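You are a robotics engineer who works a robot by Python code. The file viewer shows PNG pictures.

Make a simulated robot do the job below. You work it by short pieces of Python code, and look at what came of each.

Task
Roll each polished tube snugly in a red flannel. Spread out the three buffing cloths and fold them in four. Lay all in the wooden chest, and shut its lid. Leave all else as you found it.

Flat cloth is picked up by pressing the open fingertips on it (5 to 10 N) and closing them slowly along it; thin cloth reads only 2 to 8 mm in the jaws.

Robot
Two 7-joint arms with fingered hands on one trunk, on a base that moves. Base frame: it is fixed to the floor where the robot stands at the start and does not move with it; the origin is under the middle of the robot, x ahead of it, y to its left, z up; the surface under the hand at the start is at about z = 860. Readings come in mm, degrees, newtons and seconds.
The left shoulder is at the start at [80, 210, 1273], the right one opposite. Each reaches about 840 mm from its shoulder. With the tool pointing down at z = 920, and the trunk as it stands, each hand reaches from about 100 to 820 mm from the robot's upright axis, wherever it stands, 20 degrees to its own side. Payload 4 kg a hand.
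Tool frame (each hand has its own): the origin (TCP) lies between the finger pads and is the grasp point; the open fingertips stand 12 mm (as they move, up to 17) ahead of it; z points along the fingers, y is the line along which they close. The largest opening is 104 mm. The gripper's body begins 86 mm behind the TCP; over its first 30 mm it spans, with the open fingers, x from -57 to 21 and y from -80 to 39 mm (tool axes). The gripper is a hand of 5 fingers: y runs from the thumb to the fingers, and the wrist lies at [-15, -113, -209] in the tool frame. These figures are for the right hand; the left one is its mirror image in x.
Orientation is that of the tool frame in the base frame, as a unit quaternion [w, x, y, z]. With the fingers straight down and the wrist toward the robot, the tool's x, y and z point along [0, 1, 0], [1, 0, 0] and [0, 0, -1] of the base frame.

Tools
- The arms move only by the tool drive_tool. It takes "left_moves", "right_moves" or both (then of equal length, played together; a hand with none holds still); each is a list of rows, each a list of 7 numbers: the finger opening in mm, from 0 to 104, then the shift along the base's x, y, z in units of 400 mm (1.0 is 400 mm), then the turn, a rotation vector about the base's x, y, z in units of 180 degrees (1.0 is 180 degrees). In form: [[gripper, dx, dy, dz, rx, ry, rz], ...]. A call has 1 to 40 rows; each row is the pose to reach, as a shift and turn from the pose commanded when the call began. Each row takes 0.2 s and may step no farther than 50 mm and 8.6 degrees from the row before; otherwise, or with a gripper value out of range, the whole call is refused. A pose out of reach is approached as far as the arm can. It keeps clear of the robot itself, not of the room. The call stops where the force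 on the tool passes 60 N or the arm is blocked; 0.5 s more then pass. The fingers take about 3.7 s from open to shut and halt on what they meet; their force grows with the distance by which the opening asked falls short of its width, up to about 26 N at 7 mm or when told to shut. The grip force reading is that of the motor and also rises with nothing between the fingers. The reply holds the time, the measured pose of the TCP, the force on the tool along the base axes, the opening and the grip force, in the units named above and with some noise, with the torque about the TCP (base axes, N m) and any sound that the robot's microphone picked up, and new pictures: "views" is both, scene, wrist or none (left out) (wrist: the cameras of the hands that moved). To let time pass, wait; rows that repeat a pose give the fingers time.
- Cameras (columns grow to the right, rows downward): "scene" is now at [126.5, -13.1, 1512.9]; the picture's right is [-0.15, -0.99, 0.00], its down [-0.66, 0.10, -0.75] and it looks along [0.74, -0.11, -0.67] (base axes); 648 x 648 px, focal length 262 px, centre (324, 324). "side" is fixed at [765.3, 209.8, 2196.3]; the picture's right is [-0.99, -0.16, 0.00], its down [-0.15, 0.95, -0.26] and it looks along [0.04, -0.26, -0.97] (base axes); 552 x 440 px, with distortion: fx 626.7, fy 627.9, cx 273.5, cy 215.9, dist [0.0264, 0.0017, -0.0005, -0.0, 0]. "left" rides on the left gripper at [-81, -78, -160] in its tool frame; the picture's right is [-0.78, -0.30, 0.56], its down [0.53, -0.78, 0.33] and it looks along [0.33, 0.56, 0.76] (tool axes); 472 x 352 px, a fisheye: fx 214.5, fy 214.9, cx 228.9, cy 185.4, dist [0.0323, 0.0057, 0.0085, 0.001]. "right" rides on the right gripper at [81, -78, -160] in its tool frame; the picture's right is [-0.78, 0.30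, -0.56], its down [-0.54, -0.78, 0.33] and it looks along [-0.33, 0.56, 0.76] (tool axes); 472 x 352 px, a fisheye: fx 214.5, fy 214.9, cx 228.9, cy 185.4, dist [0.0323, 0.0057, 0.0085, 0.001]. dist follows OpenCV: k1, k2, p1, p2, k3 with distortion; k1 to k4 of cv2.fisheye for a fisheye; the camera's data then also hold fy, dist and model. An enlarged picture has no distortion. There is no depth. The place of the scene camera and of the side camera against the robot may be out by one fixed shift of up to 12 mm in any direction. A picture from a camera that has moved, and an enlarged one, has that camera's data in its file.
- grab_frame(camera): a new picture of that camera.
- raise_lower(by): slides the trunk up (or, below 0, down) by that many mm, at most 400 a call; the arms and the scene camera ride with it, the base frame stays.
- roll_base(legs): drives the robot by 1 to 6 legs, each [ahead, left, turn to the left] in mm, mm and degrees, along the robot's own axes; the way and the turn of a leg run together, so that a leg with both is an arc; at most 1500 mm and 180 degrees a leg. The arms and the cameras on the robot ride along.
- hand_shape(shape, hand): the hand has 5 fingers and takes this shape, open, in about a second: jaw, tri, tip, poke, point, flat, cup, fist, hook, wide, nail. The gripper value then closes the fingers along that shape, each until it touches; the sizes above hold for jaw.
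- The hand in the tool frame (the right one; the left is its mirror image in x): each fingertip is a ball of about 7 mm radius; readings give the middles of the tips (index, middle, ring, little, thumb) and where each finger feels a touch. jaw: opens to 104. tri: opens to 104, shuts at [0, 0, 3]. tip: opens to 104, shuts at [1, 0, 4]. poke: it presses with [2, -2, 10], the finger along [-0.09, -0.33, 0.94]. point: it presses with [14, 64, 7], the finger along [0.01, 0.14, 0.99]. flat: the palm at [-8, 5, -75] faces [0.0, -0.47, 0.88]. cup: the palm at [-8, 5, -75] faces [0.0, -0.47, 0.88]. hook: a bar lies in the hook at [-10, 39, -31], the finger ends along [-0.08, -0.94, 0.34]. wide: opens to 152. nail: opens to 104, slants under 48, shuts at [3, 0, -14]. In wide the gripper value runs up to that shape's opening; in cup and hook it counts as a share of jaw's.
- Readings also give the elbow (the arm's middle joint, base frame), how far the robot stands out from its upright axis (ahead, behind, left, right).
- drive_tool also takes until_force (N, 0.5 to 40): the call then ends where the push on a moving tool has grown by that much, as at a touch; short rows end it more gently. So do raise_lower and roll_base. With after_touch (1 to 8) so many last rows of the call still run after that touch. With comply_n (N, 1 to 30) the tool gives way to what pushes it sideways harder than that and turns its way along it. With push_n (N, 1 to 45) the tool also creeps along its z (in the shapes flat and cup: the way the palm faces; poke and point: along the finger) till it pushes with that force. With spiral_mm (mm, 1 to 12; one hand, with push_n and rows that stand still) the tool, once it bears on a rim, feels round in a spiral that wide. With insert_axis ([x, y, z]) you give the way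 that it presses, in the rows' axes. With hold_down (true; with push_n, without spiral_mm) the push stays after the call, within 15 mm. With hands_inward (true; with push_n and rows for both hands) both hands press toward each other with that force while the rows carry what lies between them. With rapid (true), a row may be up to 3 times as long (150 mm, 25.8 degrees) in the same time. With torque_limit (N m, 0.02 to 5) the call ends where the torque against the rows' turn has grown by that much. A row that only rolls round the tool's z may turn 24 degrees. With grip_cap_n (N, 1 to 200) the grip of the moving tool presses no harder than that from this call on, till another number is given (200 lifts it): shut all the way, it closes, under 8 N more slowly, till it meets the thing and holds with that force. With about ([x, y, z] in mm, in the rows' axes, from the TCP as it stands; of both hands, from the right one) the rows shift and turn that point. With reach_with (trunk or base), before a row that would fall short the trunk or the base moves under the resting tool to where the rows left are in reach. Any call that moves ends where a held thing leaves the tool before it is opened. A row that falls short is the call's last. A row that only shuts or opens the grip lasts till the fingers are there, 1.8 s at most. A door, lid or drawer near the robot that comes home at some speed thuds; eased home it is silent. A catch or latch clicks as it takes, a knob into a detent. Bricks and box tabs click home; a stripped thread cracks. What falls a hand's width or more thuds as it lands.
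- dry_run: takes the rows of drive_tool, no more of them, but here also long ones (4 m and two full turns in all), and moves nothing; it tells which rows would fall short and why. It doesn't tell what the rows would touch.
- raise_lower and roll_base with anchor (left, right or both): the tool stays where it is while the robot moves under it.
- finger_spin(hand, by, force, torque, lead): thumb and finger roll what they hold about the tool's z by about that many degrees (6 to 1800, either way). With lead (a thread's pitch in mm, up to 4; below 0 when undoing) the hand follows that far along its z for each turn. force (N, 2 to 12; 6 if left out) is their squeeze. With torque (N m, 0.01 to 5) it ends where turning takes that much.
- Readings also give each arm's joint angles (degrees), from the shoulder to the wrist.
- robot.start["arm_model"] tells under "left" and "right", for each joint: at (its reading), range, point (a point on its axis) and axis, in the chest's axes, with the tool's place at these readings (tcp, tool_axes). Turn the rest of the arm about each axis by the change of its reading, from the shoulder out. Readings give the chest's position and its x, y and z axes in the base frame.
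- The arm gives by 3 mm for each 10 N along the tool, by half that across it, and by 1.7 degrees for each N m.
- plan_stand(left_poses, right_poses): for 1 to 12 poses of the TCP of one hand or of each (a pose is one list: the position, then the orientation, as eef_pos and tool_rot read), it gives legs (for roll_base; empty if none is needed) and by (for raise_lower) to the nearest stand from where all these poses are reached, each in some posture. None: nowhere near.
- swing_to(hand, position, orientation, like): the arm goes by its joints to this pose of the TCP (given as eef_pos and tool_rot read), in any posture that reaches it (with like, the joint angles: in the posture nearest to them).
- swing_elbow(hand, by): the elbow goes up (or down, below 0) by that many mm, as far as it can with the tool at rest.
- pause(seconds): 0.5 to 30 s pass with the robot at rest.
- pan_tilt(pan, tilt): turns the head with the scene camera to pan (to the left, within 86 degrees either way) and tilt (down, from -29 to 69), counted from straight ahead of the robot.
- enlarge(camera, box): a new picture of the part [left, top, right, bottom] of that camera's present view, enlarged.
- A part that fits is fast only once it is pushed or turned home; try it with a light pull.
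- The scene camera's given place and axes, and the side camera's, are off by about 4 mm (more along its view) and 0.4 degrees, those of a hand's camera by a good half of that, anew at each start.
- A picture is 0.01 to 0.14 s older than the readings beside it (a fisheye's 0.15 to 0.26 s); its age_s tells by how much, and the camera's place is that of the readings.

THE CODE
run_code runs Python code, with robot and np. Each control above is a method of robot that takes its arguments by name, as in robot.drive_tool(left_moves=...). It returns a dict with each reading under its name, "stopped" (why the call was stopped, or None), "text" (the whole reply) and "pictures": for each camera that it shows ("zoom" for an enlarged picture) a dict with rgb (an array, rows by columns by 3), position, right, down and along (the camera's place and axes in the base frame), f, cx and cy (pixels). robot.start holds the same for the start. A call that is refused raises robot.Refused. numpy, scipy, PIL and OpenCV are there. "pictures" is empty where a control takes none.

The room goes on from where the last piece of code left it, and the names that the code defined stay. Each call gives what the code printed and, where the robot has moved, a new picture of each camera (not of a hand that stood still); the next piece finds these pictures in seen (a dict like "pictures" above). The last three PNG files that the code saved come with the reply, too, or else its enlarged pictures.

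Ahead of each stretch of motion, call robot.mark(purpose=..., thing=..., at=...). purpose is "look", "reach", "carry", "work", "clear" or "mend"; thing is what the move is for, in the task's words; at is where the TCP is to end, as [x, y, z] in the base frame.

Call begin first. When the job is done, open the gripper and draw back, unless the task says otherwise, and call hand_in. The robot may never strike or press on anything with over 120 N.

Request:
begin()

```text
The code runs in /workdir/runs/start0.
t: 0.0
left_eef_pos: [462.1, 249.8, 1071.4]
left_tool_rot: [-0.001, 0.708, 0.706, 0.001]
left_contact_force: [0.0, 0.0, 0.0]
left_torque: [0.0, 0.0, 0.0]
left_opening: 103.6
left_gripper_force: 0.1
left_shape: jaw
left_fingertips: [[-5.6, 58.5, 2.9], [11.1, 58.7, 4.2], [28.1, 60.0, 0.2], [42.3, 56.3, -19.4], [0.4, -58.4, 2.6]]
left_joint angles: [60.0, 52.8, -60.4, 118.8, 41.2, -98.3, 29.2]
left_elbow: [181.0, 421.0, 1084.0]
right_eef_pos: [536.6, -278.3, 1006.2]
right_tool_rot: [-0.001, 0.708, 0.707, -0.001]
right_contact_force: [0.0, 0.0, 0.0]
right_torque: [0.0, 0.0, 0.0]
right_opening: 103.6
right_gripper_force: 0.1
right_shape: jaw
right_fingertips: [[6.1, 57.8, 3.1], [-11.2, 59.0, 3.5], [-28.1, 59.0, -0.6], [-42.7, 57.0, -19.5], [-0.7, -59.1, 2.3]]
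right_joint angles: [11.9, 30.9, 2.4, 99.9, 7.3, -94.7, -11.3]
right_elbow: [214.0, -237.0, 1005.0]
trunk travel left (down, up): [-648.0, 192.0]
robot x, y, heading: [-0.9, 1.3, 0.4]
stands out: [610.0, 270.0, 500.0, 340.0]
chest position: [3.1, 0.4, 1273.0]
chest axes: [[1.0, 0.0, -0.0024], [0.0, 1.0, -0.0003], [0.0024, 0.0003, 1.0]]
head pan, tilt: [-8.3, 41.6]
at 0 s; pictures: scene, right, left, side
```

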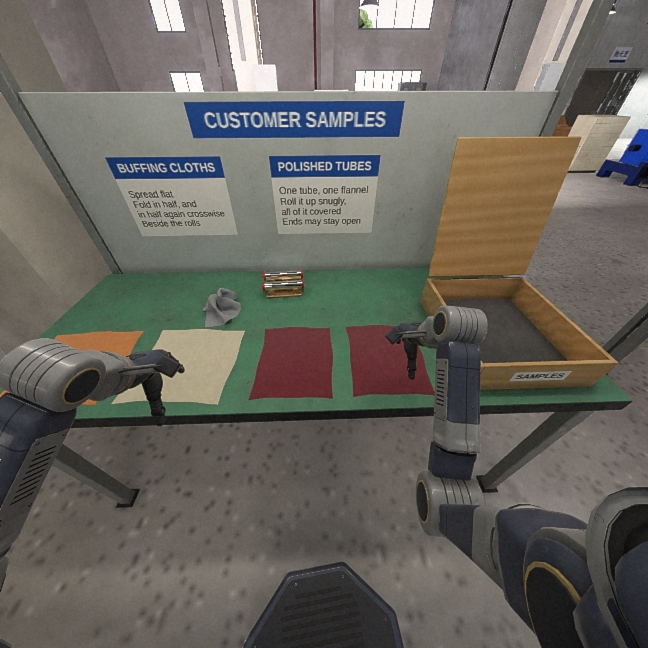

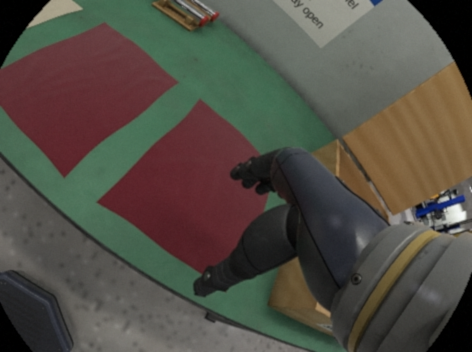

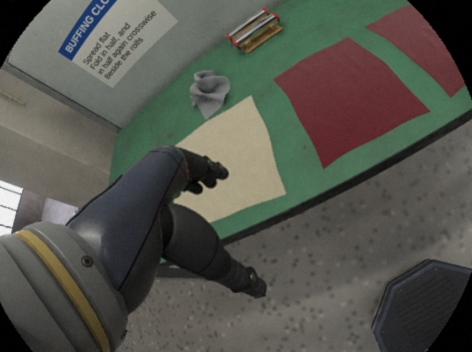

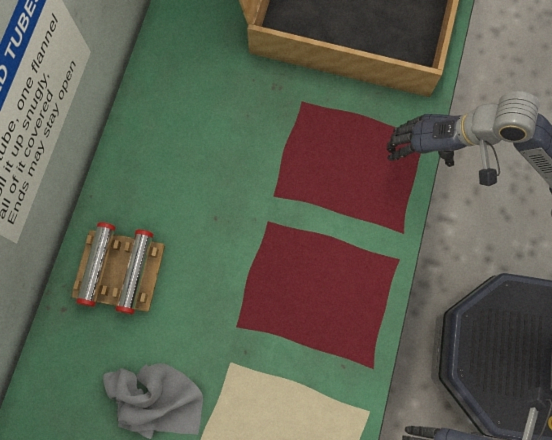

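```python
import numpy as np, cv2, json, time
from PIL import Image
print(robot.start.keys())
for k,v in robot.start['pictures'].items():
    print(k,{kk:(vv if kk!='rgb' else vv.shape) for kk,vv in v.items()})
print(json.dumps(robot.start['arm_model'],default=lambda o: np.array(o).tolist()))
r=robot.enlarge(camera='scene',box=[90,130,410,290])
r=robot.enlarge(camera='scene',box=[180,240,340,340])
r=robot.enlarge(camera='scene',box=[400,120,648,420])
```

```text
dict_keys(['stopped', 'text', 't', 'left_eef_pos', 'left_tool_rot', 'left_contact_force', 'left_torque', 'left_opening', 'left_gripper_force', 'left_shape', 'left_fingertips', 'left_joint angles', 'left_elbow', 'right_eef_pos', 'right_tool_rot', 'right_contact_force', 'right_torque', 'right_opening', 'right_gripper_force', 'right_shape', 'right_fingertips', 'right_joint angles', 'right_elbow', 'trunk travel left (down, up)', 'robot x, y, heading', 'stands out', 'chest position', 'chest axes', 'head pan, tilt', 'pictures', 'arm_model'])
scene {'position': array([ 126.5,  -13.1, 1512.9]), 'right': array([-1.451e-01, -9.894e-01,  7.000e-04]), 'down': array([-0.6584,  0.0961, -0.7466]), 'along': array([ 0.7386, -0.1088, -0.6653]), 'f': 262.5, 'cx': 324.0, 'cy': 324.0, 'age_s': 0.097, 'rgb': (648, 648, 3)}
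right {'position': array([ 459.6, -198.2, 1166. ]), 'right': array([ 0.2958, -0.7769,  0.5559]), 'down': array([-0.7796, -0.5326, -0.3296]), 'along': array([ 0.5522, -0.3358, -0.7631]), 'f': 214.5, 'cx': 228.9, 'cy': 185.4, 'fy': 214.9, 'dist': array([0.0323, 0.0057, 0.0085, 0.001 ]), 'model': 'fisheye', 'age_s': 0.166, 'rgb': (352, 472, 3)}
left {'position': array([ 384.8,  169. , 1232.2]), 'right': array([-0.2999, -0.7735, -0.5584]), 'down': array([-0.7746,  0.5391, -0.3307]), 'along': array([ 0.5568,  0.3334, -0.7608]), 'f': 214.5, 'cx': 228.9, 'cy': 185.4, 'fy': 214.9, 'dist': array([0.0323, 0.0057, 0.0085, 0.001 ]), 'model': 'fisheye', 'age_s': 0.186, 'rgb': (352, 472, 3)}
side {'position': array([ 765.3,  209.8, 2196.3]), 'right': array([-0.9876, -0.1573,  0.    ]), 'down': array([-0.1518,  0.953 , -0.262 ]), 'along': array([ 0.0412, -0.2588, -0.9651]), 'f': 626.7, 'cx': 273.5, 'cy': 215.9, 'fy': 627.9, 'dist': array([ 0.0264,  0.0017, -0.0005, -0.    ,  0.    ]), 'model': 'radial', 'age_s': 0.13, 'rgb': (440, 552, 3)}
{"left": {"at": [60.01, 52.81, -60.37, 118.77, 41.21, -98.34, 29.23], "range": [[-107.0, 107.0], [-66.0, 124.0], [-147.0, 147.0], [2.0, 147.0], [-164.0, 164.0], [-115.0, 115.0], [-172.0, 172.0]], "point": [[76.8, 209.5, 70.4], [76.9, 209.6, 0.4], [112.9, 271.7, -53.9], [178.8, 420.2, -188.5], [220.5, 363.1, -120.6], [342.4, 263.8, 9.5], [384.8, 263.9, -46.2]], "axis": [[-0.0024, -0.0003, 1.0], [0.8661, -0.4999, 0.0019], [-0.3997, -0.6902, 0.6032], [0.1672, -0.7019, -0.6924], [-0.5976, 0.4864, -0.6374], [-0.3908, -0.8709, -0.2981], [-0.606, -0.0004, 0.7955]], "slides": [false, false, false, false, false, false, false], "tcp": [456.9, 249.0, -199.2], "tool_axes": [[0.0027, 1.0, 0.0025], [1.0, -0.0027, 0.0053], [0.0053, 0.0025, -1.0]]}, "right": {"at":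 [11.89, 30.91, 2.43, 99.95, 7.33, -94.72, -11.34], "range": [[-107.0, 107.0], [-66.0, 124.0], [-147.0, 147.0], [2.0, 147.0], [-164.0, 164.0], [-115.0, 115.0], [-172.0, 172.0]], "point": [[76.8, -210.5, 70.2], [76.9, -210.4, 0.2], [122.4, -219.9, -76.9], [211.8, -237.7, -267.1], [269.0, -253.8, -189.1], [417.7, -293.9, -55.4], [460.0, -293.9, -111.2]], "axis": [[0.0024, 0.0003, -1.0], [-0.206, -0.9786, -0.0008], [0.5048, -0.1055, -0.8568], [-0.2413, -0.9702, -0.0227], [0.7291, -0.1967, 0.6555], [-0.1577, -0.9803, -0.1188], [0.6037, -0.0005, -0.7972]], "slides": [false, false, false, false, false, false, false], "tcp": [531.7, -279.0, -264.3], "tool_axes": [[0.001, 1.0, 0.0001], [1.0, -0.001, 0.0024], [0.0024, 0.0001, -1.0]]}}
at 0 s; pictures: 002_zoom.png, 003_zoom.png, 004_zoom.png
```

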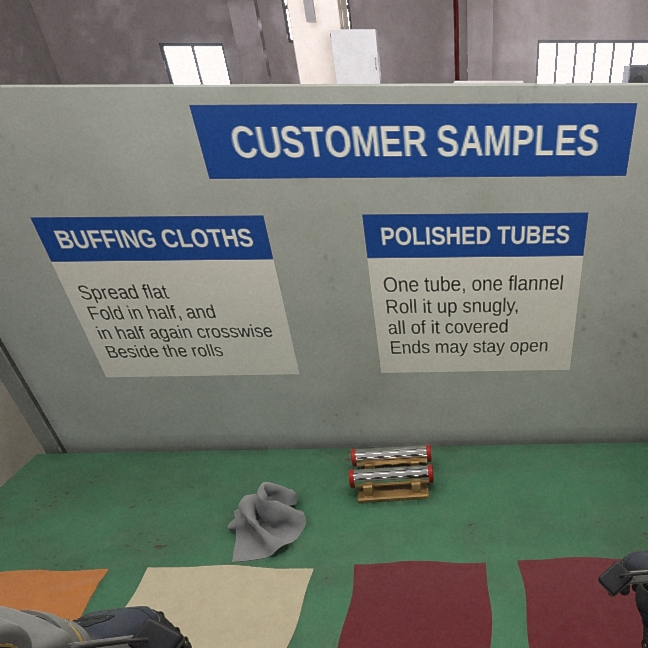

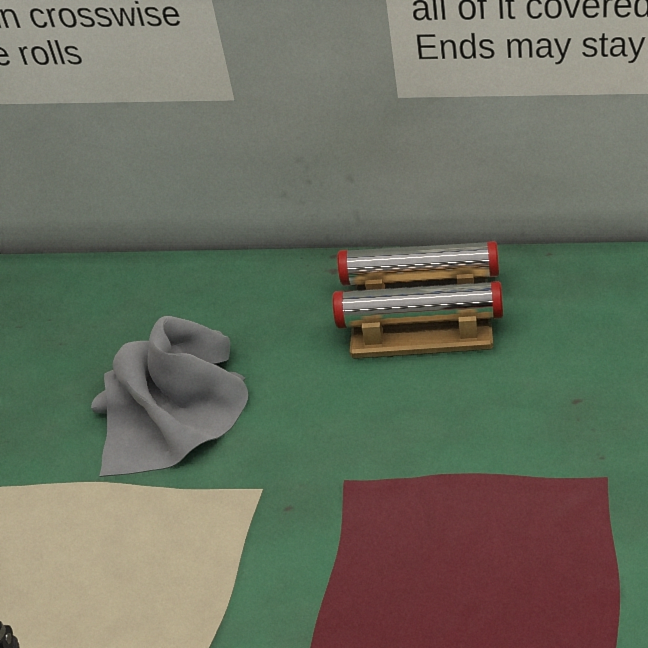

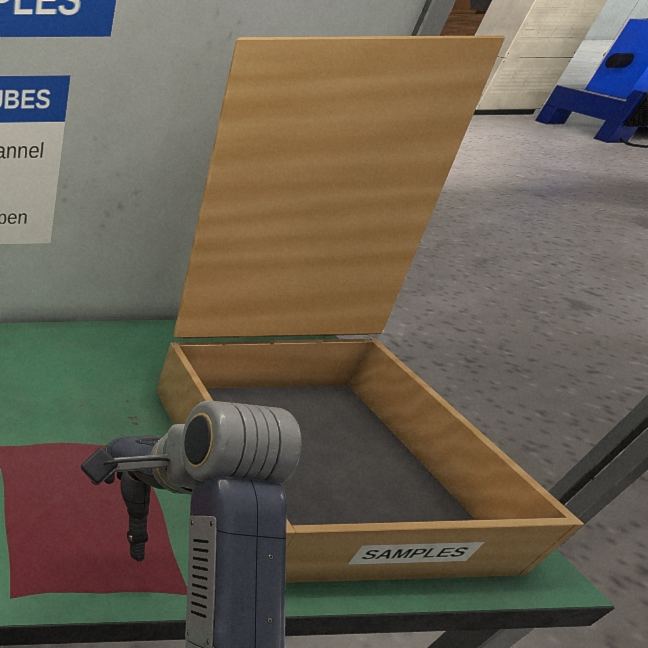

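```python
from scipy.spatial.transform import Rotation as Rot, Slerp
def proj(c,P):
    P=np.asarray(P,float); d=P-c['position']
    x=d@c['right']; y=d@c['down']; z=d@c['along']
    fx=c['f']; fy=c.get('fy',fx); m=c.get('model')
    if m=='fisheye':
        r=np.hypot(x,y)+1e-9; th=np.arctan2(r,z); k=c['dist']
        td=th*(1+k[0]*th**2+k[1]*th**4+k[2]*th**6+k[3]*th**8)
        u=td*x/r; v=td*y/r
    else:
        z=np.where(z<1e-3,1e-3,z)
        u=x/z; v=y/z
        if m=='radial':
            k1,k2,p1,p2,k3=c['dist']; r2=u*u+v*v; s=1+k1*r2+k2*r2**2+k3*r2**3
            u,v=u*s+2*p1*u*v+p2*(r2+2*u*u), v*s+p1*(r2+2*v*v)+2*p2*u*v
    return np.stack([fx*u+c['cx'],fy*v+c['cy']],-1)
def ray(c,px):
    fx=c['f']; fy=c.get('fy',fx); m=c.get('model')
    u=(px[0]-c['cx'])/fx; v=(px[1]-c['cy'])/fy
    if m=='fisheye':
        td=np.hypot(u,v)+1e-12; th=td; k=c['dist']
        for _ in range(30): th=td/(1+k[0]*th**2+k[1]*th**4+k[2]*th**6+k[3]*th**8)
        d=np.array([np.sin(th)*u/td,np.sin(th)*v/td,np.cos(th)])
    else:
        if m=='radial':
            k1,k2,p1,p2,k3=c['dist']; u0,v0=u,v
            for _ in range(20):
                r2=u*u+v*v; s=1+k1*r2+k2*r2**2+k3*r2**3
                u,v=(u0-2*p1*u*v-p2*(r2+2*u*u))/s,(v0-p1*(r2+2*v*v)-2*p2*u*v)/s
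        d=np.array([u,v,1.])
    w=d[0]*c['right']+d[1]*c['down']+d[2]*c['along']
    return w/np.linalg.norm(w)
def hit(c,px,z=860):
    d=ray(c,px); return c['position']+d*(z-c['position'][2])/d[2]
def tri(*obs):
    A=np.zeros((3,3)); b=np.zeros(3)
    for c,px in obs:
        d=ray(c,px); M=np.eye(3)-np.outer(d,d); A+=M; b+=M@c['position']
    P=np.linalg.solve(A,b)
    err=[np.linalg.norm(np.cross(P-c['position'],ray(c,px))) for c,px in obs]
    return P.round(1),np.round(err,1)
def topview(c,xr,yr,z=860,s=1.0,grid=50,fn=None,marks=None):
    # picture: up=+x, left=+y
    xs=np.arange(xr[1],xr[0],-1/s); ys=np.arange(yr[1],yr[0],-1/s)
    X,Y=np.meshgrid(xs,ys,indexing='ij'); P=np.stack([X,Y,np.full_like(X,z)],-1)
    uv=proj(c,P).astype(np.float32)
    im=cv2.remap(c['rgb'],uv[...,0]-0.5+OFF,uv[...,1]-0.5+OFF,cv2.INTER_CUBIC)
    if grid:
        ov=im.copy()
        for x in np.arange(np.ceil(xr[0]/grid)*grid,xr[1],grid):
            r=int(round((xr[1]-x)*s)); cv2.line(ov,(0,r),(im.shape[1],r),(255,255,255),1)
        for y in np.arange(np.ceil(yr[0]/grid)*grid,yr[1],grid):
            q=int(round((yr[1]-y)*s)); cv2.line(ov,(q,0),(q,im.shape[0]),(255,255,255),1)
        im=cv2.addWeighted(ov,0.25,im,0.75,0)
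        for x in np.arange(np.ceil(xr[0]/grid)*grid,xr[1],grid):
            r=int(round((xr[1]-x)*s)); cv2.putText(im,str(int(x)),(2,r-2),0,0.4,(255,255,0),1,cv2.LINE_AA)
        for y in np.arange(np.ceil(yr[0]/grid)*grid,yr[1],grid):
            q=int(round((yr[1]-y)*s)); cv2.putText(im,str(int(y)),(q-14,12),0,0.4,(255,255,0),1,cv2.LINE_AA)
    if marks is not None:
        for m in marks:
            cv2.drawMarker(im,(int(round((yr[1]-m[1])*s)),int(round((xr[1]-m[0])*s))),(0,255,255),cv2.MARKER_CROSS,10,1)
    if fn: Image.fromarray(im).save(fn)
    return im
OFF=0.5
S0=robot.start['pictures']
topview(S0['scene'],(380,1100),(-900,900),s=0.8,grid=100,fn='a.png')
topview(S0['side'],(380,1100),(-600,400),s=1,grid=100,fn='b.png')
```

```text
at 0 s; pictures: a.png, b.png
```

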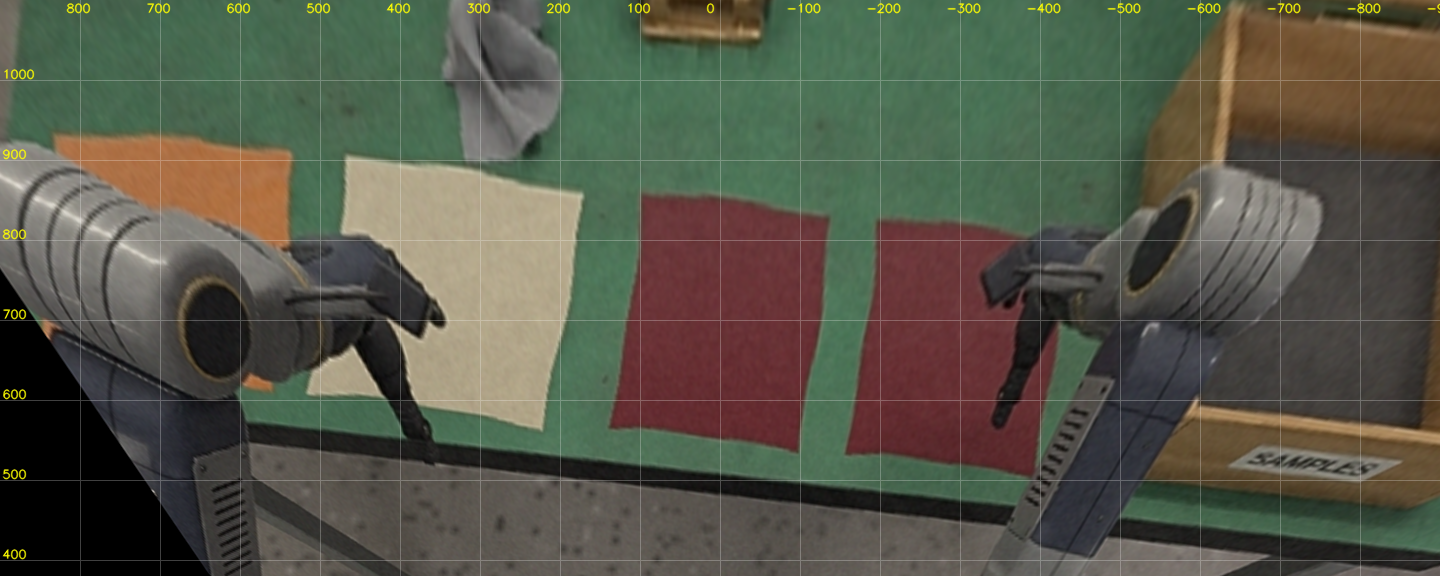

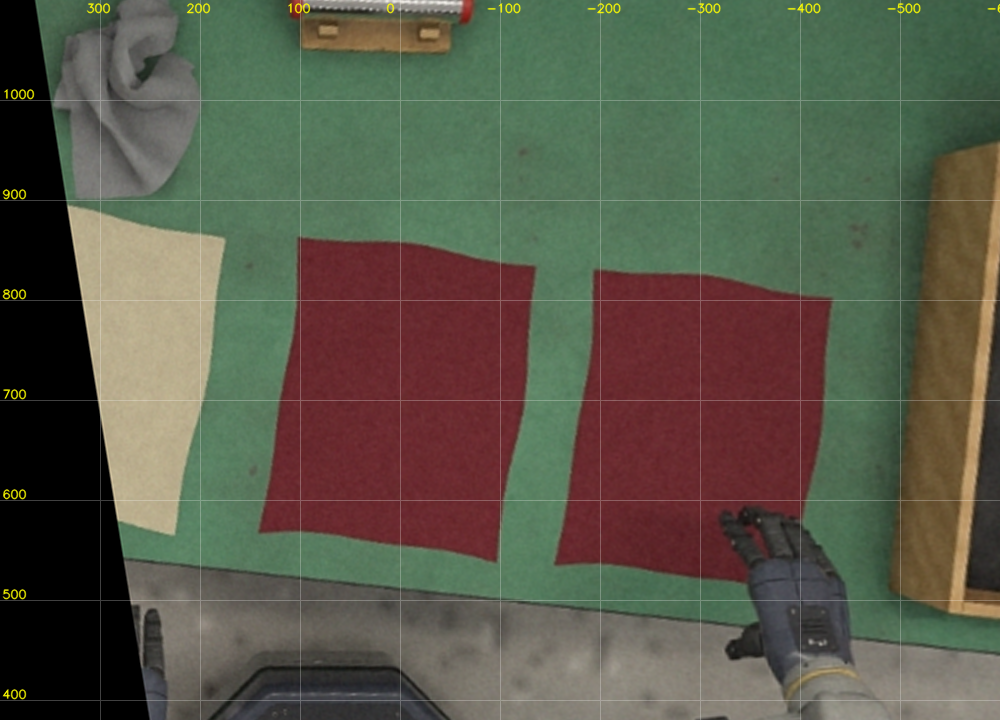

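```python
def zoom(cam,box):
    return robot.enlarge(camera=cam,box=[int(b) for b in box])['pictures']['zoom']
zt1=zoom('side',[60,210,180,330]); zt2=zoom('scene',[229,230,337,338]); zg=zoom('side',[90,330,210,440])
for z in (zt1,zt2,zg): print({k:(v if k!='rgb' else v.shape) for k,v in z.items()})
```

```text
{'position': array([ 765.3,  209.8, 2196.3]), 'right': array([-0.9876, -0.1573,  0.    ]), 'down': array([-0.1518,  0.953 , -0.262 ]), 'along': array([ 0.0412, -0.2588, -0.9651]), 'f': 2320.2, 'cx': 842.9, 'cy': 21.6, 'age_s': 0.13, 'rgb': (443, 552, 3)}
{'position': array([ 126.5,  -13.1, 1512.9]), 'right': array([-1.451e-01, -9.894e-01,  7.000e-04]), 'down': array([-0.6584,  0.0961, -0.7466]), 'along': array([ 0.7386, -0.1088, -0.6653]), 'f': 1575.1, 'cx': 570.0, 'cy': 564.0, 'age_s': 0.097, 'rgb': (648, 648, 3)}
{'position': array([ 765.3,  209.8, 2196.3]), 'right': array([-0.9876, -0.1573,  0.    ]), 'down': array([-0.1518,  0.953 , -0.262 ]), 'along': array([ 0.0412, -0.2588, -0.9651]), 'f': 2537.2, 'cx': 774.3, 'cy': -460.1, 'age_s': 0.13, 'rgb': (443, 552, 3)}
at 0 s; pictures: 005_zoom.png, 006_zoom.png, 007_zoom.png
```

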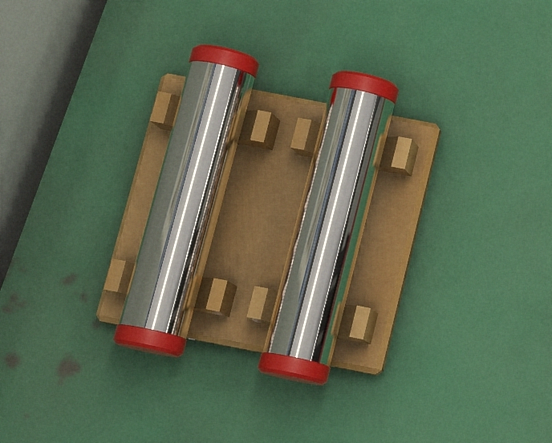

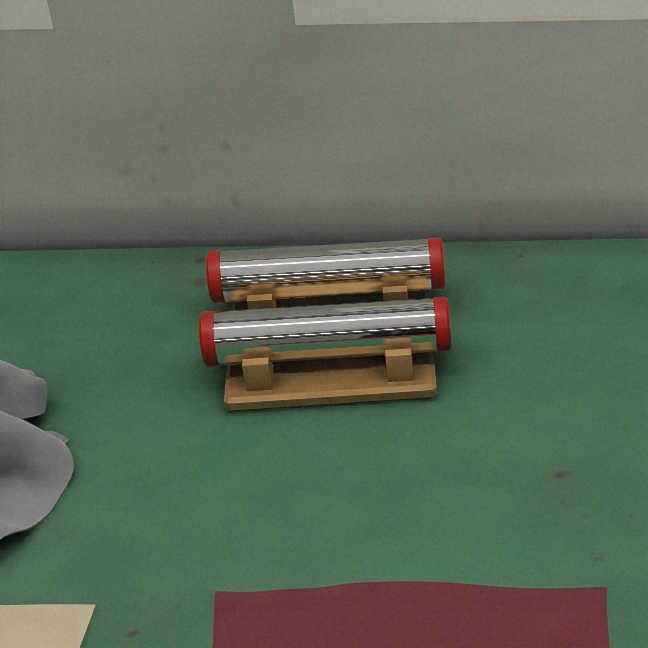

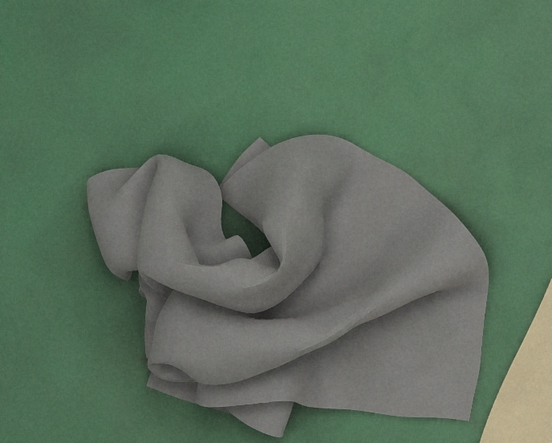

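```python
print('near R',tri((zt1,(364,86)),(zt2,(443,324))))
print('near L',tri((zt1,(294,368)),(zt2,(208,338))))
print('far R',tri((zt1,(225,61)),(zt2,(436,263))))
print('far L',tri((zt1,(150,340)),(zt2,(213,277))))
print('dia',np.linalg.norm(hit(zt1,(331,80),898)-hit(zt1,(397,92),898)), np.linalg.norm(hit(zt1,(318,170),898)-hit(zt1,(372,183),898)))
print('rack',tri((zt1,(382,372)),(zt2,(225,403))),tri((zt1,(438,125)),(zt2,(437,391))))
za=zoom('side',[225,90,425,250]); zb=zoom('scene',[230,300,450,420]); zc=zoom('side',[225,210,425,380])
```

```text
near R (array([1089.6,  -60.9,  887.9]), array([1.7, 1.7]))
near L (array([1093.9,  105.3,  889.2]), array([1.3, 1.3]))
far R (array([1172.3,  -62.7,  888.9]), array([1.8, 1.8]))
far L (array([1177.4,  103.1,  888.6]), array([0.8, 0.8]))
dia 39.01823627801286 32.074435880640834
rack (array([1050.4,   96.9,  862.6]), array([1.9, 1.9])) (array([1048.8,  -51.1,  858.7]), array([2.2, 2.2]))
at 0 s; pictures: 008_zoom.png, 009_zoom.png, 010_zoom.png
```

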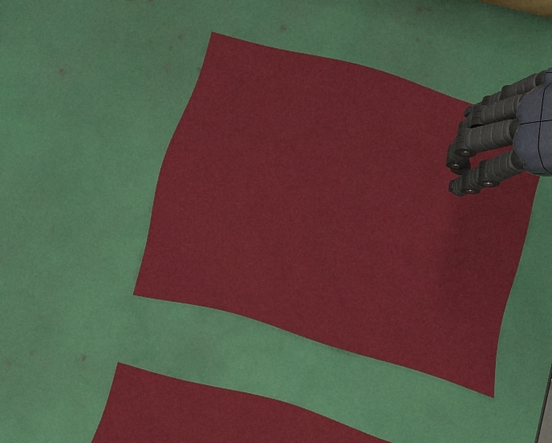

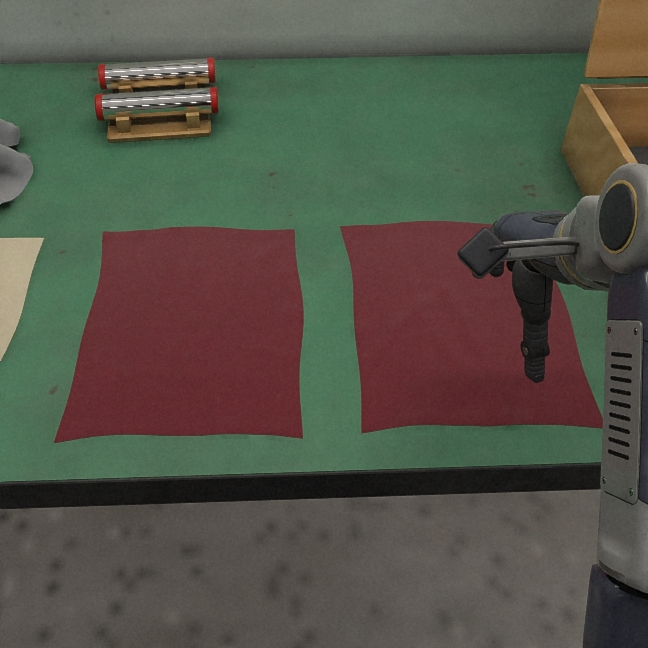

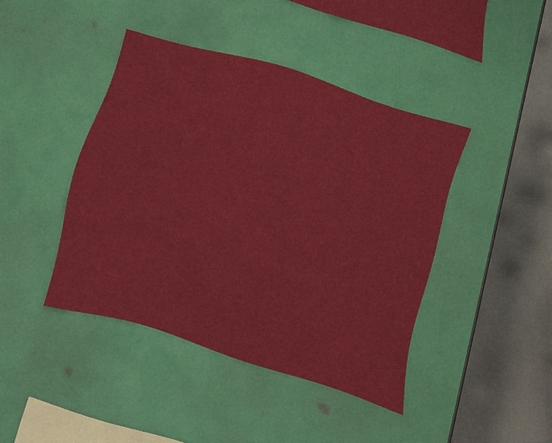

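```python
for n,a,b in [('F1 farL',(zc,(44,305)),(zb,(104,232))),('F1 farR',(zc,(127,29)),(zb,(294,229))),('F1 nearR',(zc,(471,128)),(zb,(303,438))),('F1 nearL',(zc,(403,415)),(zb,(55,442))),
  ('F2 farL',(za,(134,294)),(zb,(341,227))),('F2 nearL',(za,(494,397)),(zb,(362,433)))]:
    print(n,tri(a,b),hit(*a).round(),hit(*b).round())
print(hit(za,(212,32)))
zd=zoom('side',[230,0,480,110]); ze=zoom('scene',[410,250,630,410]); zf=zoom('scene',[410,120,600,300])
```

```text
F1 farL (array([863.1, 100.1, 853.3]), array([2.4, 2.4])) [862. 103. 860.] [856.  97. 860.]
F1 farR (array([ 833.1, -137.6,  854.7]), array([1.4, 1.4])) [ 833. -135.  860.] [ 828. -138.  860.]
F1 nearR (array([536.3, -98.3, 854.2]), array([1., 1.])) [537. -96. 860.] [533. -99. 860.]
F1 nearL (array([566. , 140.6, 854.4]), array([2.3, 2.3])) [566. 143. 860.] [563. 137. 860.]
F2 farL (array([ 829.6, -196.9,  853.2]), array([1.9, 1.9])) [ 829. -193.  860.] [ 823. -197.  860.]
F2 nearL (array([ 532.9, -155.9,  855. ]), array([1.1, 1.1])) [ 534. -153.  860.] [ 530. -156.  860.]
[ 800.66876264 -430.5651868   860.        ]
at 0 s; pictures: 011_zoom.png, 012_zoom.png, 013_zoom.png
```

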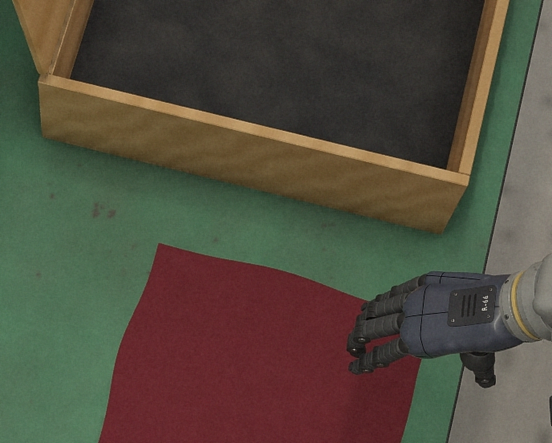

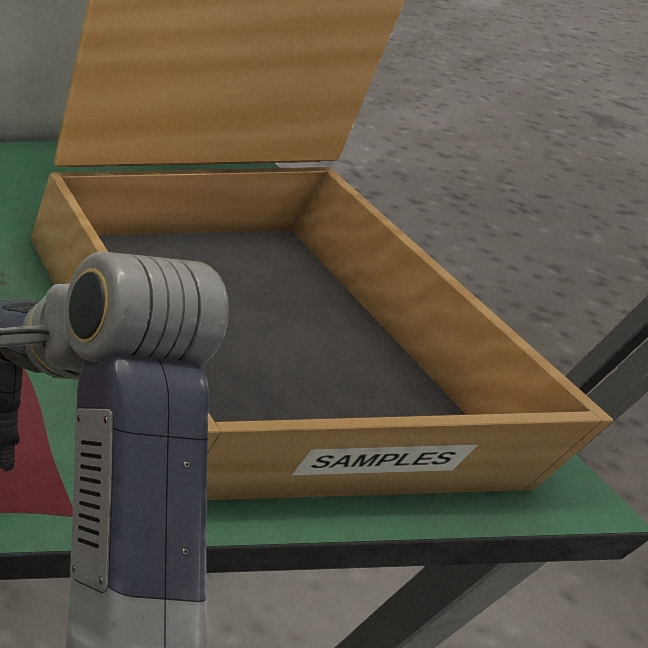

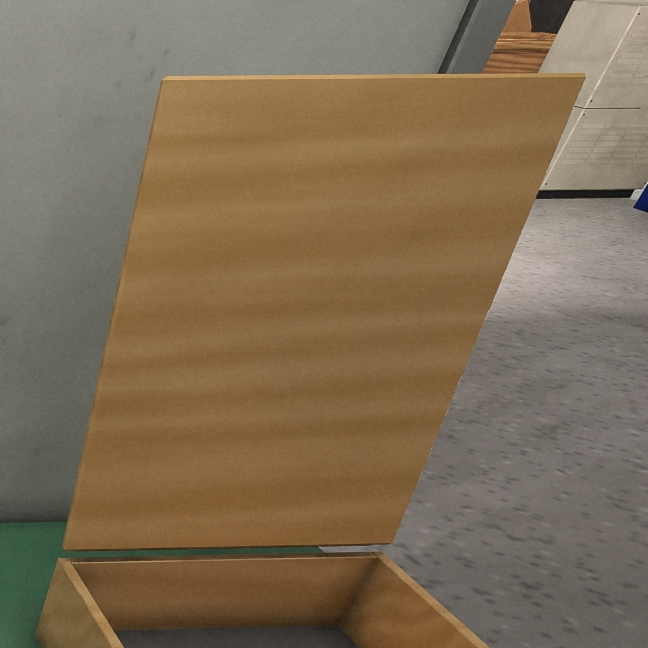

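```python
print('BL top',tri((zd,(39,76)),(ze,(52,173))))
print('BL bot',tri((zd,(42,137)),(ze,(32,239))))
zt=tri((zd,(39,76)),(ze,(52,173)))[0][2]
print('FL top',hit(zd,(469,185),zt),'FL bot',hit(zd,(442,234),854))
print('BR top',hit(ze,(333,168),zt),'FR top',hit(ze,(612,420),zt),'FR bot',hit(ze,(531,490),854))
print('floor BR',hit(ze,(292,230),866))
for p in [(65,548),(390,543),(162,78),(585,76)]:
    print(p,ray(zf,p))
print('table edge',hit(zb,(0,483),854),hit(zb,(600,464),854),hit(ze,(648,532),854))
print('back edge',hit(zb,(0,64),854),hit(zb,(585,53),854), hit(S0['scene'],(110,274),854))
zl=zoom('scene',[0,240,260,440])
zl2=zoom('left',[100,0,400,260])
```

```text
BL top (array([ 943.3, -543.6,  961.8]), array([0.1, 0.1]))
BL bot (array([ 943.1, -540.9,  852. ]), array([2.7, 2.7]))
FL top [ 506.49356358 -491.03545977  961.8       ] FL bot [ 507.03509169 -490.75330317  854.        ]
BR top [ 900.76022399 -922.10793578  961.8       ] FR top [ 467.70421576 -868.54931334  961.8       ] FR bot [ 466.9110554  -865.76548246  854.        ]
floor BR [ 893.89618974 -906.14742308  866.        ]
(65, 548) [ 0.73368677 -0.47811136 -0.48281804]
(390, 543) [ 0.59167667 -0.69340245 -0.41123201]
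(162, 78) [ 0.85263849 -0.51241845 -0.10215157]
(585, 76) [ 0.67756763 -0.7305297  -0.08502038]
table edge [530.45577947 186.02324869 854.        ] [ 468.52057209 -372.04175578  854.        ] [ 408.2072331  -934.57425939  854.        ]
back edge [1301.51931376  275.50562478  854.        ] [1196.59340147 -695.27100521  854.        ] [1362.48600993  841.87493828  854.        ]
at 0 s; pictures: 014_zoom.png, 015_zoom.png
```

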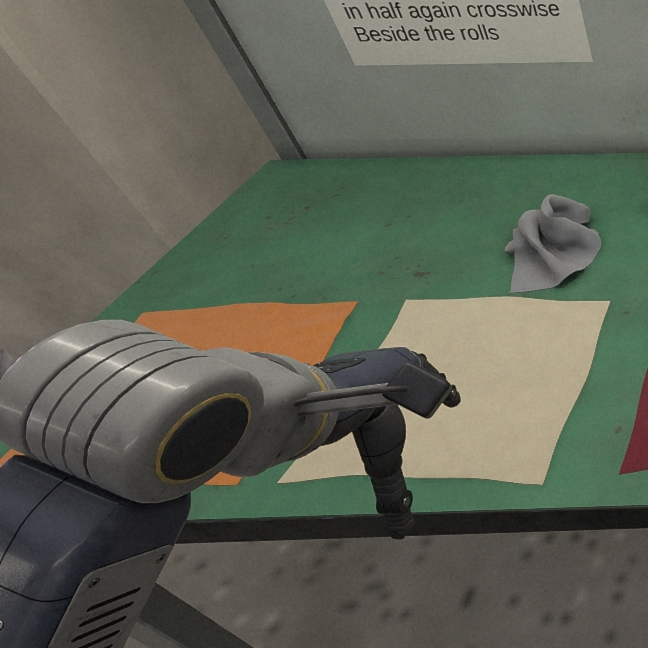

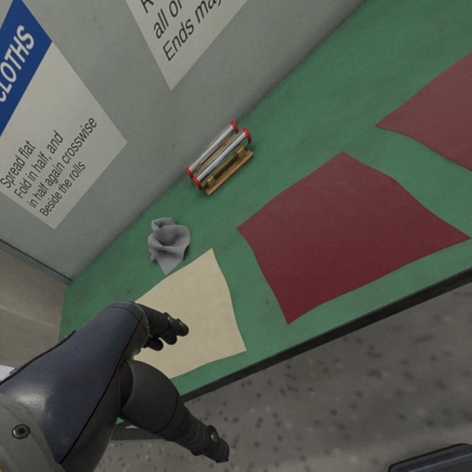

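```python
from scipy.optimize import least_squares
TA=-6.3
RT=Rot.from_euler('z',TA,degrees=True)
def W(u,v=None,z=None):
    p=np.array([u,v,z],float) if v is not None else np.array(u,float)
    return RT.apply(p)
def T(p): return RT.inv().apply(np.array(p,float))
R0=Rot.from_matrix(np.array([[0,1,0],[1,0,0],[0,0,-1.]]).T)
def ori(yaw=0,pitch=0,roll=0):
    # table frame: yaw about z, pitch>0 fingers point ahead, roll about the hand's heading
    return RT*Rot.from_euler('z',yaw,degrees=True)*Rot.from_euler('x',roll,degrees=True)*Rot.from_euler('y',-pitch,degrees=True)*R0
def q2R(q): return Rot.from_quat([q[1],q[2],q[3],q[0]])
def R2q(R): q=R.as_quat(); return [float(q[3]),float(q[0]),float(q[1]),float(q[2])]
AM=robot.start['arm_model']
def fk(h,q):
    m=AM[h]; R=np.eye(3); t=np.zeros(3); pts=[]
    for i in range(7):
        p=np.array(m['point'][i]); a=np.array(m['axis'][i]); a=a/np.linalg.norm(a)
        pts.append(R@p+t)
        Ri=Rot.from_rotvec(a*np.radians(q[i]-m['at'][i])).as_matrix()
        t=R@(p-Ri@p)+t; R=R@Ri
    return R@np.array(m['tcp'])+t, R@np.array(m['tool_axes']).T, np.array(pts)
st=robot.start
print(np.array(AM['right']['tool_axes']).T)
for h in ('left','right'):
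    p,R,pts=fk(h,st[h+'_joint angles']); print(h,p,np.linalg.norm(pts[3]-pts[1]),np.linalg.norm(pts[5]-pts[3]),np.linalg.norm(p-pts[5]))
def ik(h,P,R,stand,zc,q0=None,w=0.02):
    # stand=(u,v,heading in table frame)
    Rc=(RT*Rot.from_euler('z',stand[2],degrees=True)); pc=W(stand[0],stand[1],zc)+Rc.apply([4,0,0])
    Pl=Rc.inv().apply(P-pc); Rl=(Rc.inv()*R)
    rg=np.array(AM[h]['range']); 
    if q0 is None: q0=np.array([20,35,-10,90,10,-70,0.])
    q0=np.clip(q0,rg[:,0]+3,rg[:,1]-3)
    def f(q):
        p,Rm,_=fk(h,q); return np.r_[p-Pl,200*(Rot.from_matrix(Rm)*Rl.inv()).as_rotvec(),w*(q-q0)]
    s=least_squares(f,q0,bounds=(rg[:,0]+2,rg[:,1]-2))
    pts=fk(h,s.x)[2]
    return s.x.round(),round(float(np.linalg.norm(s.fun[:6])),1),T(Rc.apply(pts[3])+pc).round(),T(Rc.apply(pts[5])+pc).round()
for su in (250,300,330):
  for pit in (0,15,30):
    print(su,pit,ik('right',W(1165,160,890),ori(5,pit),(su,250,0),1273),ik('right',W(1165,160,890),ori(5,pit),(su,146,0),1273)[1],ik('right',W(1165,160,890),ori(5,pit),(su,146,0),1180)[1])
zs=zoom('side',[400,240,552,440])
```

```text
[[ 1.0e-03  1.0e+00  2.4e-03]
 [ 1.0e+00 -1.0e-03  1.0e-04]
 [ 1.0e-04  2.4e-03 -1.0e+00]]
left [ 456.90844389  248.6975201  -199.20382707] 300.697820855032 300.7156796523516 238.50572961262066
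right [ 531.72610953 -279.04034948 -264.6397128 ] 300.6536042583355 300.6162664426982 238.44752558721638
250 0 (array([ -7.,  70., -14.,   4.,   6., -21.,  11.]), 123.4, array([ 605.,   70., 1154.]), array([ 895.,  117., 1091.])) 141.0 121.2
250 15 (array([ -7.,  68., -17.,   4.,  -2., -11.,  20.]), 102.3, array([ 600.,   68., 1143.]), array([ 887.,  117., 1067.])) 121.3 96.7
250 30 (array([ -9.,  65.,  39.,   4.,  14.,   2., -51.]), 90.6, array([ 592.,   95., 1134.]), array([ 876.,  116., 1039.])) 110.5 80.4
300 0 (array([ -8.,  70., -13.,   4.,   6., -25.,   9.]), 82.6, array([ 655.,   72., 1154.]), array([ 945.,  121., 1091.])) 100.8 82.1
300 15 (array([ -8.,  67., -16.,   4.,   1., -14.,  17.]), 58.8, array([ 649.,   71., 1141.]), array([ 935.,  122., 1063.])) 78.8 54.8
300 30 (array([-10.,  64.,  43.,   4.,  15.,   2., -56.]), 45.6, array([ 638.,   99., 1130.]), array([ 920.,  121., 1027.])) 66.9 35.9
330 0 (array([ -8.,  70., -13.,   4.,   7., -28.,   9.]), 58.8, array([ 685.,   74., 1155.]), array([ 975.,  125., 1092.])) 77.4 59.5
330 15 (array([ -8.,  67., -16.,   4.,   2., -16.,  16.]), 33.2, array([ 678.,   73., 1140.]), array([ 964.,  125., 1062.])) 53.9 30.5
330 30 (array([-11.,  63.,  45.,   4.,  17.,   3., -59.]), 18.8, array([ 666.,  101., 1127.]), array([ 946.,  124., 1020.])) 41.2 9.9
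at 0 s; pictures: 016_zoom.png
```

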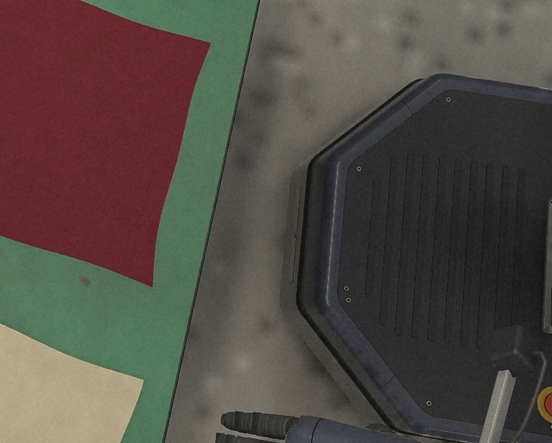

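```python
def pose(p,R): return [float(x) for x in p]+R2q(R)
for pit in (0,15,25):
  for nm,kw in [('R far',dict(right_poses=[pose(W(1165,160,890),ori(5,pit))])),('R near',dict(right_poses=[pose(W(1083,155,890),ori(5,pit))])),
              ('both',dict(right_poses=[pose(W(1165,160,890),ori(5,pit))],left_poses=[pose(W(1083,130,890),ori(5,pit))]))]:
    try:
        r=robot.plan_stand(**kw); print(pit,nm,r['text'])
    except Exception as e: print(e)
print(hit(zs,(549,265),250),hit(zs,(549,265),900),hit(zs,(300,240),200),hit(zs,(283,240),50))
```

```text
0 R far legs: [[525.0, 150.0, 0.0]]
by: -100.0
0 R near legs: [[450.0, 150.0, 0.0]]
by: -100.0
0 both legs: [[525.0, 75.0, 0.0]]
by: -100.0
15 R far legs: [[525.0, 150.0, 0.0]]
by: 0.0
15 R near legs: [[450.0, 75.0, 0.0]]
by: 0.0
15 both legs: [[525.0, 75.0, 0.0]]
by: 0.0
25 R far legs: [[525.0, 75.0, 0.0]]
by: 0.0
25 R near legs: [[375.0, 150.0, 0.0]]
by: -100.0
25 both legs: [[525.0, 75.0, 0.0]]
by: 0.0
[-53.81966923  -1.236916   250.        ] [219.73928109  69.24245275 900.        ] [271.17010398  13.84494907 200.        ] [259.33473974   3.14963437  50.        ]
at 0 s; pictures: scene, side
```

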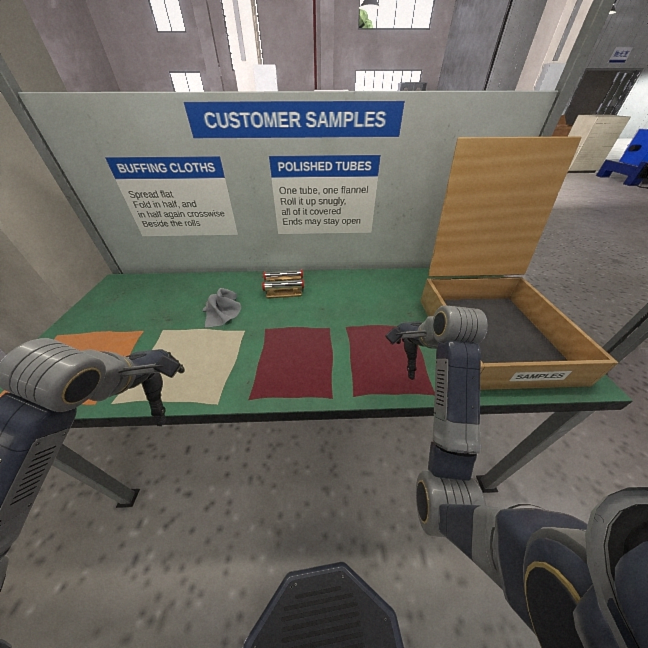

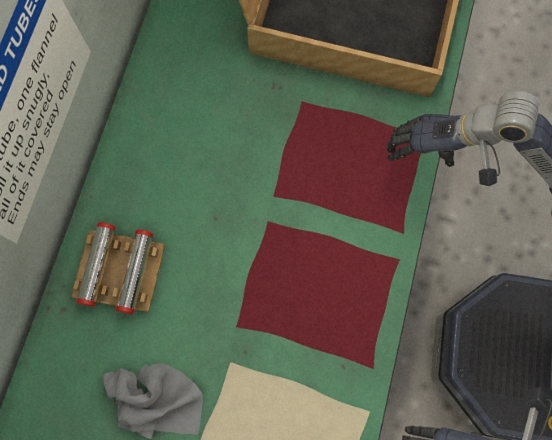

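```python
robot.mark(purpose='look',thing='bench and own trunk',at=[537,-278,1006])
r=robot.pan_tilt(pan=0,tilt=66); print(r['text'])
```

```text
t: 1.3
left_eef_pos: [462.2, 249.8, 1071.0]
left_tool_rot: [-0.001, 0.708, 0.706, 0.001]
left_contact_force: [-0.5, -0.2, -0.2]
left_torque: [0.04, -0.08, 0.03]
left_opening: 103.6
left_gripper_force: 0.2
left_shape: jaw
left_fingertips: [[-5.6, 58.5, 2.9], [11.1, 58.7, 4.2], [28.1, 60.0, 0.2], [42.3, 56.3, -19.4], [0.4, -58.4, 2.6]]
left_joint angles: [60.0, 52.8, -60.4, 118.7, 41.2, -98.3, 29.2]
left_elbow: [181.0, 420.0, 1084.0]
right_eef_pos: [536.7, -278.3, 1006.2]
right_tool_rot: [-0.001, 0.708, 0.707, -0.002]
right_contact_force: [-1.3, 0.9, -0.7]
right_torque: [-0.1, -0.3, 0.04]
right_opening: 103.6
right_gripper_force: 0.2
right_shape: jaw
right_fingertips: [[6.1, 57.8, 3.1], [-11.2, 59.0, 3.5], [-28.1, 59.0, -0.6], [-42.7, 57.0, -19.5], [-0.7, -59.1, 2.3]]
right_joint angles: [11.9, 31.0, 2.4, 99.9, 7.3, -94.8, -11.3]
right_elbow: [214.0, -237.0, 1006.0]
trunk travel left (down, up): [-648.0, 192.0]
robot x, y, heading: [-0.9, 1.3, 0.4]
stands out: [610.0, 270.0, 500.0, 340.0]
chest position: [3.0, 0.4, 1273.0]
chest axes: [[1.0, 0.0, -0.0024], [0.0, 1.0, -0.0003], [0.0024, 0.0003, 1.0]]
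head pan, tilt: [-0.1, 65.9]
at 1 s; pictures: scene, side
```

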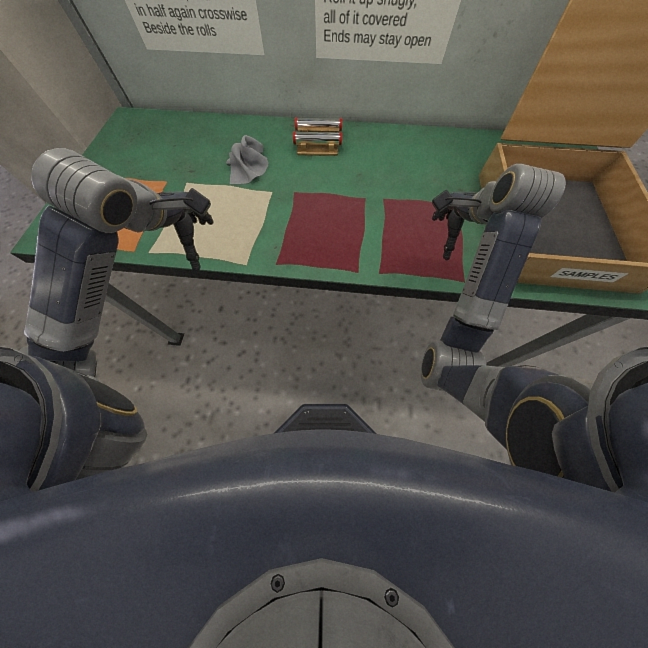

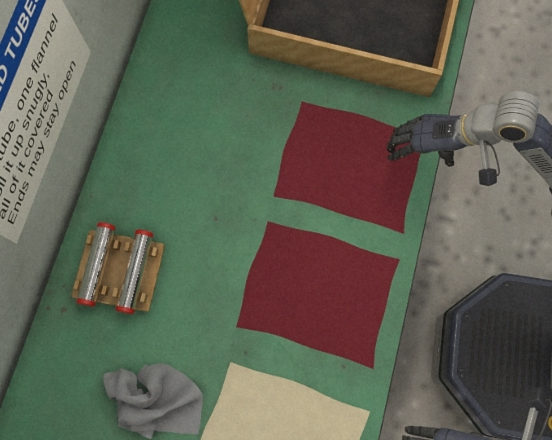

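```python
c=seen['scene']; print(c['position'],c['along'])
for z in (1400,1350,1300,1100,860): print(z,hit(c,(324,430),z).round())
for su,sv,hd in [(350,0,0),(350,50,0),(360,30,0),(365,30,0),(350,78,-15),(350,30,-15),(340,50,-25)]:
  for zc in (1273,1200,1150):
    a=ik('left',W(1165,135,890),ori(5,25),(su,sv,hd),zc); b=ik('right',W(1083,155,890),ori(5,25),(su,sv,hd),zc)
    print(su,sv,hd,zc,'L',a[0],a[1],a[2],'R',b[0],b[1],b[2])
```

```text
[9.8500e+01 4.0000e-01 1.4787e+03] [ 4.059e-01 -8.000e-04 -9.139e-01]
1400 [ 101.    0. 1400.]
1350 [ 103.    0. 1350.]
1300 [ 105.    0. 1300.]
1100 [ 111.    0. 1100.]
860 [120.   0. 860.]
350 0 0 1273 L [ -7.  64. -35.   4. -28. -14.  69.] 0.2 [ 694.  190. 1130.] R [-34.  65. -43.   4. -31. -27.  87.] 19.3 [ 660.  -75. 1134.]
350 0 0 1200 L [ -4.  59. -16.  28. -17. -29.  35.] 0.0 [ 679.  197. 1031.] R [-33.  70. -35.   9. -25. -35.  71.] 0.1 [ 668.  -69. 1082.]
350 0 0 1150 L [ -3.  61. -15.  35. -12. -37.  29.] 0.0 [683. 200. 987.] R [-31.  69. -29.  21. -23. -42.  59.] 0.1 [ 671.  -79. 1027.]
350 50 0 1273 L [-12.  65. -39.   4. -30. -18.  77.] 8.1 [ 693.  219. 1131.] R [-28.  62. -38.  10. -33. -28.  80.] 0.1 [ 664.  -50. 1119.]
350 50 0 1200 L [ -9.  63. -21.  22. -22. -30.  48.] 0.0 [ 688.  226. 1047.] R [-25.  59. -25.  30. -26. -40.  57.] 0.0 [ 659.  -65. 1030.]
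350 50 0 1150 L [ -8.  64. -19.  30. -17. -37.  39.] 0.0 [ 690.  229. 1000.] R [-24.  60. -24.  37. -22. -46.  49.] 0.0 [664. -65. 986.]
360 30 0 1273 L [ -8.  61. -30.  10. -32. -19.  68.] 0.1 [ 695.  212. 1115.] R [-31.  63. -41.   7. -31. -29.  83.] 0.1 [ 671.  -55. 1126.]
360 30 0 1200 L [ -7.  58. -17.  31. -21. -32.  41.] 0.0 [ 685.  217. 1025.] R [-27.  60. -27.  29. -27. -41.  60.] 0.0 [ 668.  -75. 1034.]
360 30 0 1150 L [ -6.  59. -17.  37. -15. -39.  34.] 0.0 [689. 220. 982.] R [-26.  61. -25.  36. -23. -47.  52.] 0.0 [673. -76. 990.]
365 30 0 1273 L [ -8.  59. -26.  15. -33. -21.  63.] 0.1 [ 692.  215. 1103.] R [-30.  61. -37.  12. -33. -31.  81.] 0.1 [ 673.  -62. 1115.]
365 30 0 1200 L [ -6.  56. -17.  33. -21. -33.  40.] 0.0 [ 685.  219. 1019.] R [-27.  58. -27.  31. -27. -42.  60.] 0.0 [ 670.  -77. 1028.]
365 30 0 1150 L [ -6.  58. -16.  40. -15. -40.  34.] 0.0 [691. 221. 977.] R [-26.  60. -25.  38. -23. -48.  52.] 0.0 [675. -78. 985.]
350 78 -15 1273 L [  6.  48. -16.  34. -34. -29.  53.] 0.0 [ 690.  231. 1058.] R [-40.  65. -41.   4. -32. -19.  82.] 33.2 [ 620.  -45. 1134.]
350 78 -15 1200 L [  6.  48. -14.  47. -23. -40.  39.] 0.0 [693. 232. 987.] R [-41.  72. -35.   4. -21. -24.  64.] 10.3 [ 631.  -34. 1092.]
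350 78 -15 1150 L [  7.  51. -14.  53. -19. -47.  33.] 0.0 [702. 232. 947.] R [-41.  76. -31.   5. -16. -29.  55.] 0.1 [ 637.  -29. 1063.]
350 30 -15 1273 L [  9.  45.  -9.  39. -28. -26.  39.] 0.0 [ 679.  195. 1047.] R [-44.  66. -42.   4. -33. -20.  86.] 53.0 [ 615.  -78. 1136.]
350 30 -15 1200 L [ 11.  46. -10.  51. -18. -38.  29.] 0.0 [685. 200. 978.] R [-44.  72. -37.   4. -24. -25.  71.] 30.3 [ 624.  -67. 1092.]
350 30 -15 1150 L [ 11.  49. -11.  56. -14. -46.  25.] 0.0 [696. 202. 938.] R [-45.  76. -34.   4. -19. -28.  62.] 19.5 [ 629.  -61. 1064.]
340 50 -25 1273 L [ 18.  40.  -5.  47. -26. -28.  33.] 0.0 [ 677.  187. 1030.] R [-50.  66. -41.   4. -36. -16.  85.] 83.3 [ 574.  -75. 1139.]
340 50 -25 1200 L [ 20.  42.  -7.  58. -18. -40.  25.] 0.0 [686. 191. 963.] R [-50.  72. -35.   4. -26. -19.  69.] 60.4 [ 583.  -66. 1092.]
340 50 -25 1150 L [ 20.  45.  -8.  63. -14. -48.  22.] 0.0 [699. 193. 924.] R [-51.  76. -32.   4. -20. -22.  60.] 49.0 [ 588.  -61. 1062.]
at 1 s; pictures: none, as the robot has not moved
```

```python
ST=r
def upd(r):
    global ST
    ST=r; return r
def stand():
    x,y,h=ST['robot x, y, heading']; p=T([x,y,0]); return p[0],p[1],h-TA
def leg_to(u,v,hd=0):
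    x,y,h=ST['robot x, y, heading']; d=W(u,v,0)[:2]-[x,y]; th=hd+TA-h
    a=np.radians(h+th/2); d=np.array([[np.cos(a),np.sin(a)],[-np.sin(a),np.cos(a)]])@d
    t=np.radians(th)/2
    if abs(t)>1e-4: d=d*t/np.sin(t)
    return [float(d[0]),float(d[1]),float(th)]
def ypr(R):
    e=(RT.inv()*R*R0.inv()).as_euler('ZXY',degrees=True); return np.array([e[0],-e[2],e[1]]).round(1)
def show(r=None,hands=('left','right'),tips=False):
    r=r or ST
    print('t',r['t'],'stopped',r['stopped'],'stand',np.round(stand(),1),'chest z',r['chest position'][2])
    for h in hands:
        print(' ',h,'T',T(r[h+'_eef_pos']).round(1),'ypr',ypr(q2R(r[h+'_tool_rot'])),'F',T(r[h+'_contact_force']).round(1),'open',r[h+'_opening'],'gf',r[h+'_gripper_force'],'elb',T(r[h+'_elbow']).round(),'q',np.round(r[h+'_joint angles']))
        if tips: print('    tips',r[h+'_fingertips'])
    known=('t','left_','right_','trunk','robot x','stands out','chest','head pan')
    for l in r['text'].split('\n'):
        if l.split(':')[0]!='t' and (not l.startswith(known[1:]) or 'touch' in l or 'mean' in l or 'feel' in l): print('  |',l)
robot.mark(purpose='reach',thing='polished tubes',at=W(1083,155,890).tolist())
lg=leg_to(358,70); print(lg)
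upd(robot.roll_base(legs=[lg])); show()
```

```text
[362.6510164551646, 47.73580862997913, -6.7]
t 4.6 stopped None stand [ 3.603e+02  6.790e+01 -2.000e-01] chest z 1273.0
  left T [ 826.4  313.2 1071.1] ypr [-0.6 -0.   0.2] F [ 0.1 -0.7 -2.1] open 103.6 gf 0.1 elb [ 547.  486. 1084.] q [ 60.  53. -60. 119.  41. -98.  29.]
  right T [ 896.9 -215.3 1006.4] ypr [-0.5 -0.2 -0.1] F [-2.6 -1.1 -0.9] open 103.6 gf 0.0 elb [ 575. -172. 1006.] q [ 12.  31.   2. 100.   7. -95. -11.]
at 5 s; pictures: scene, right, left, side
```

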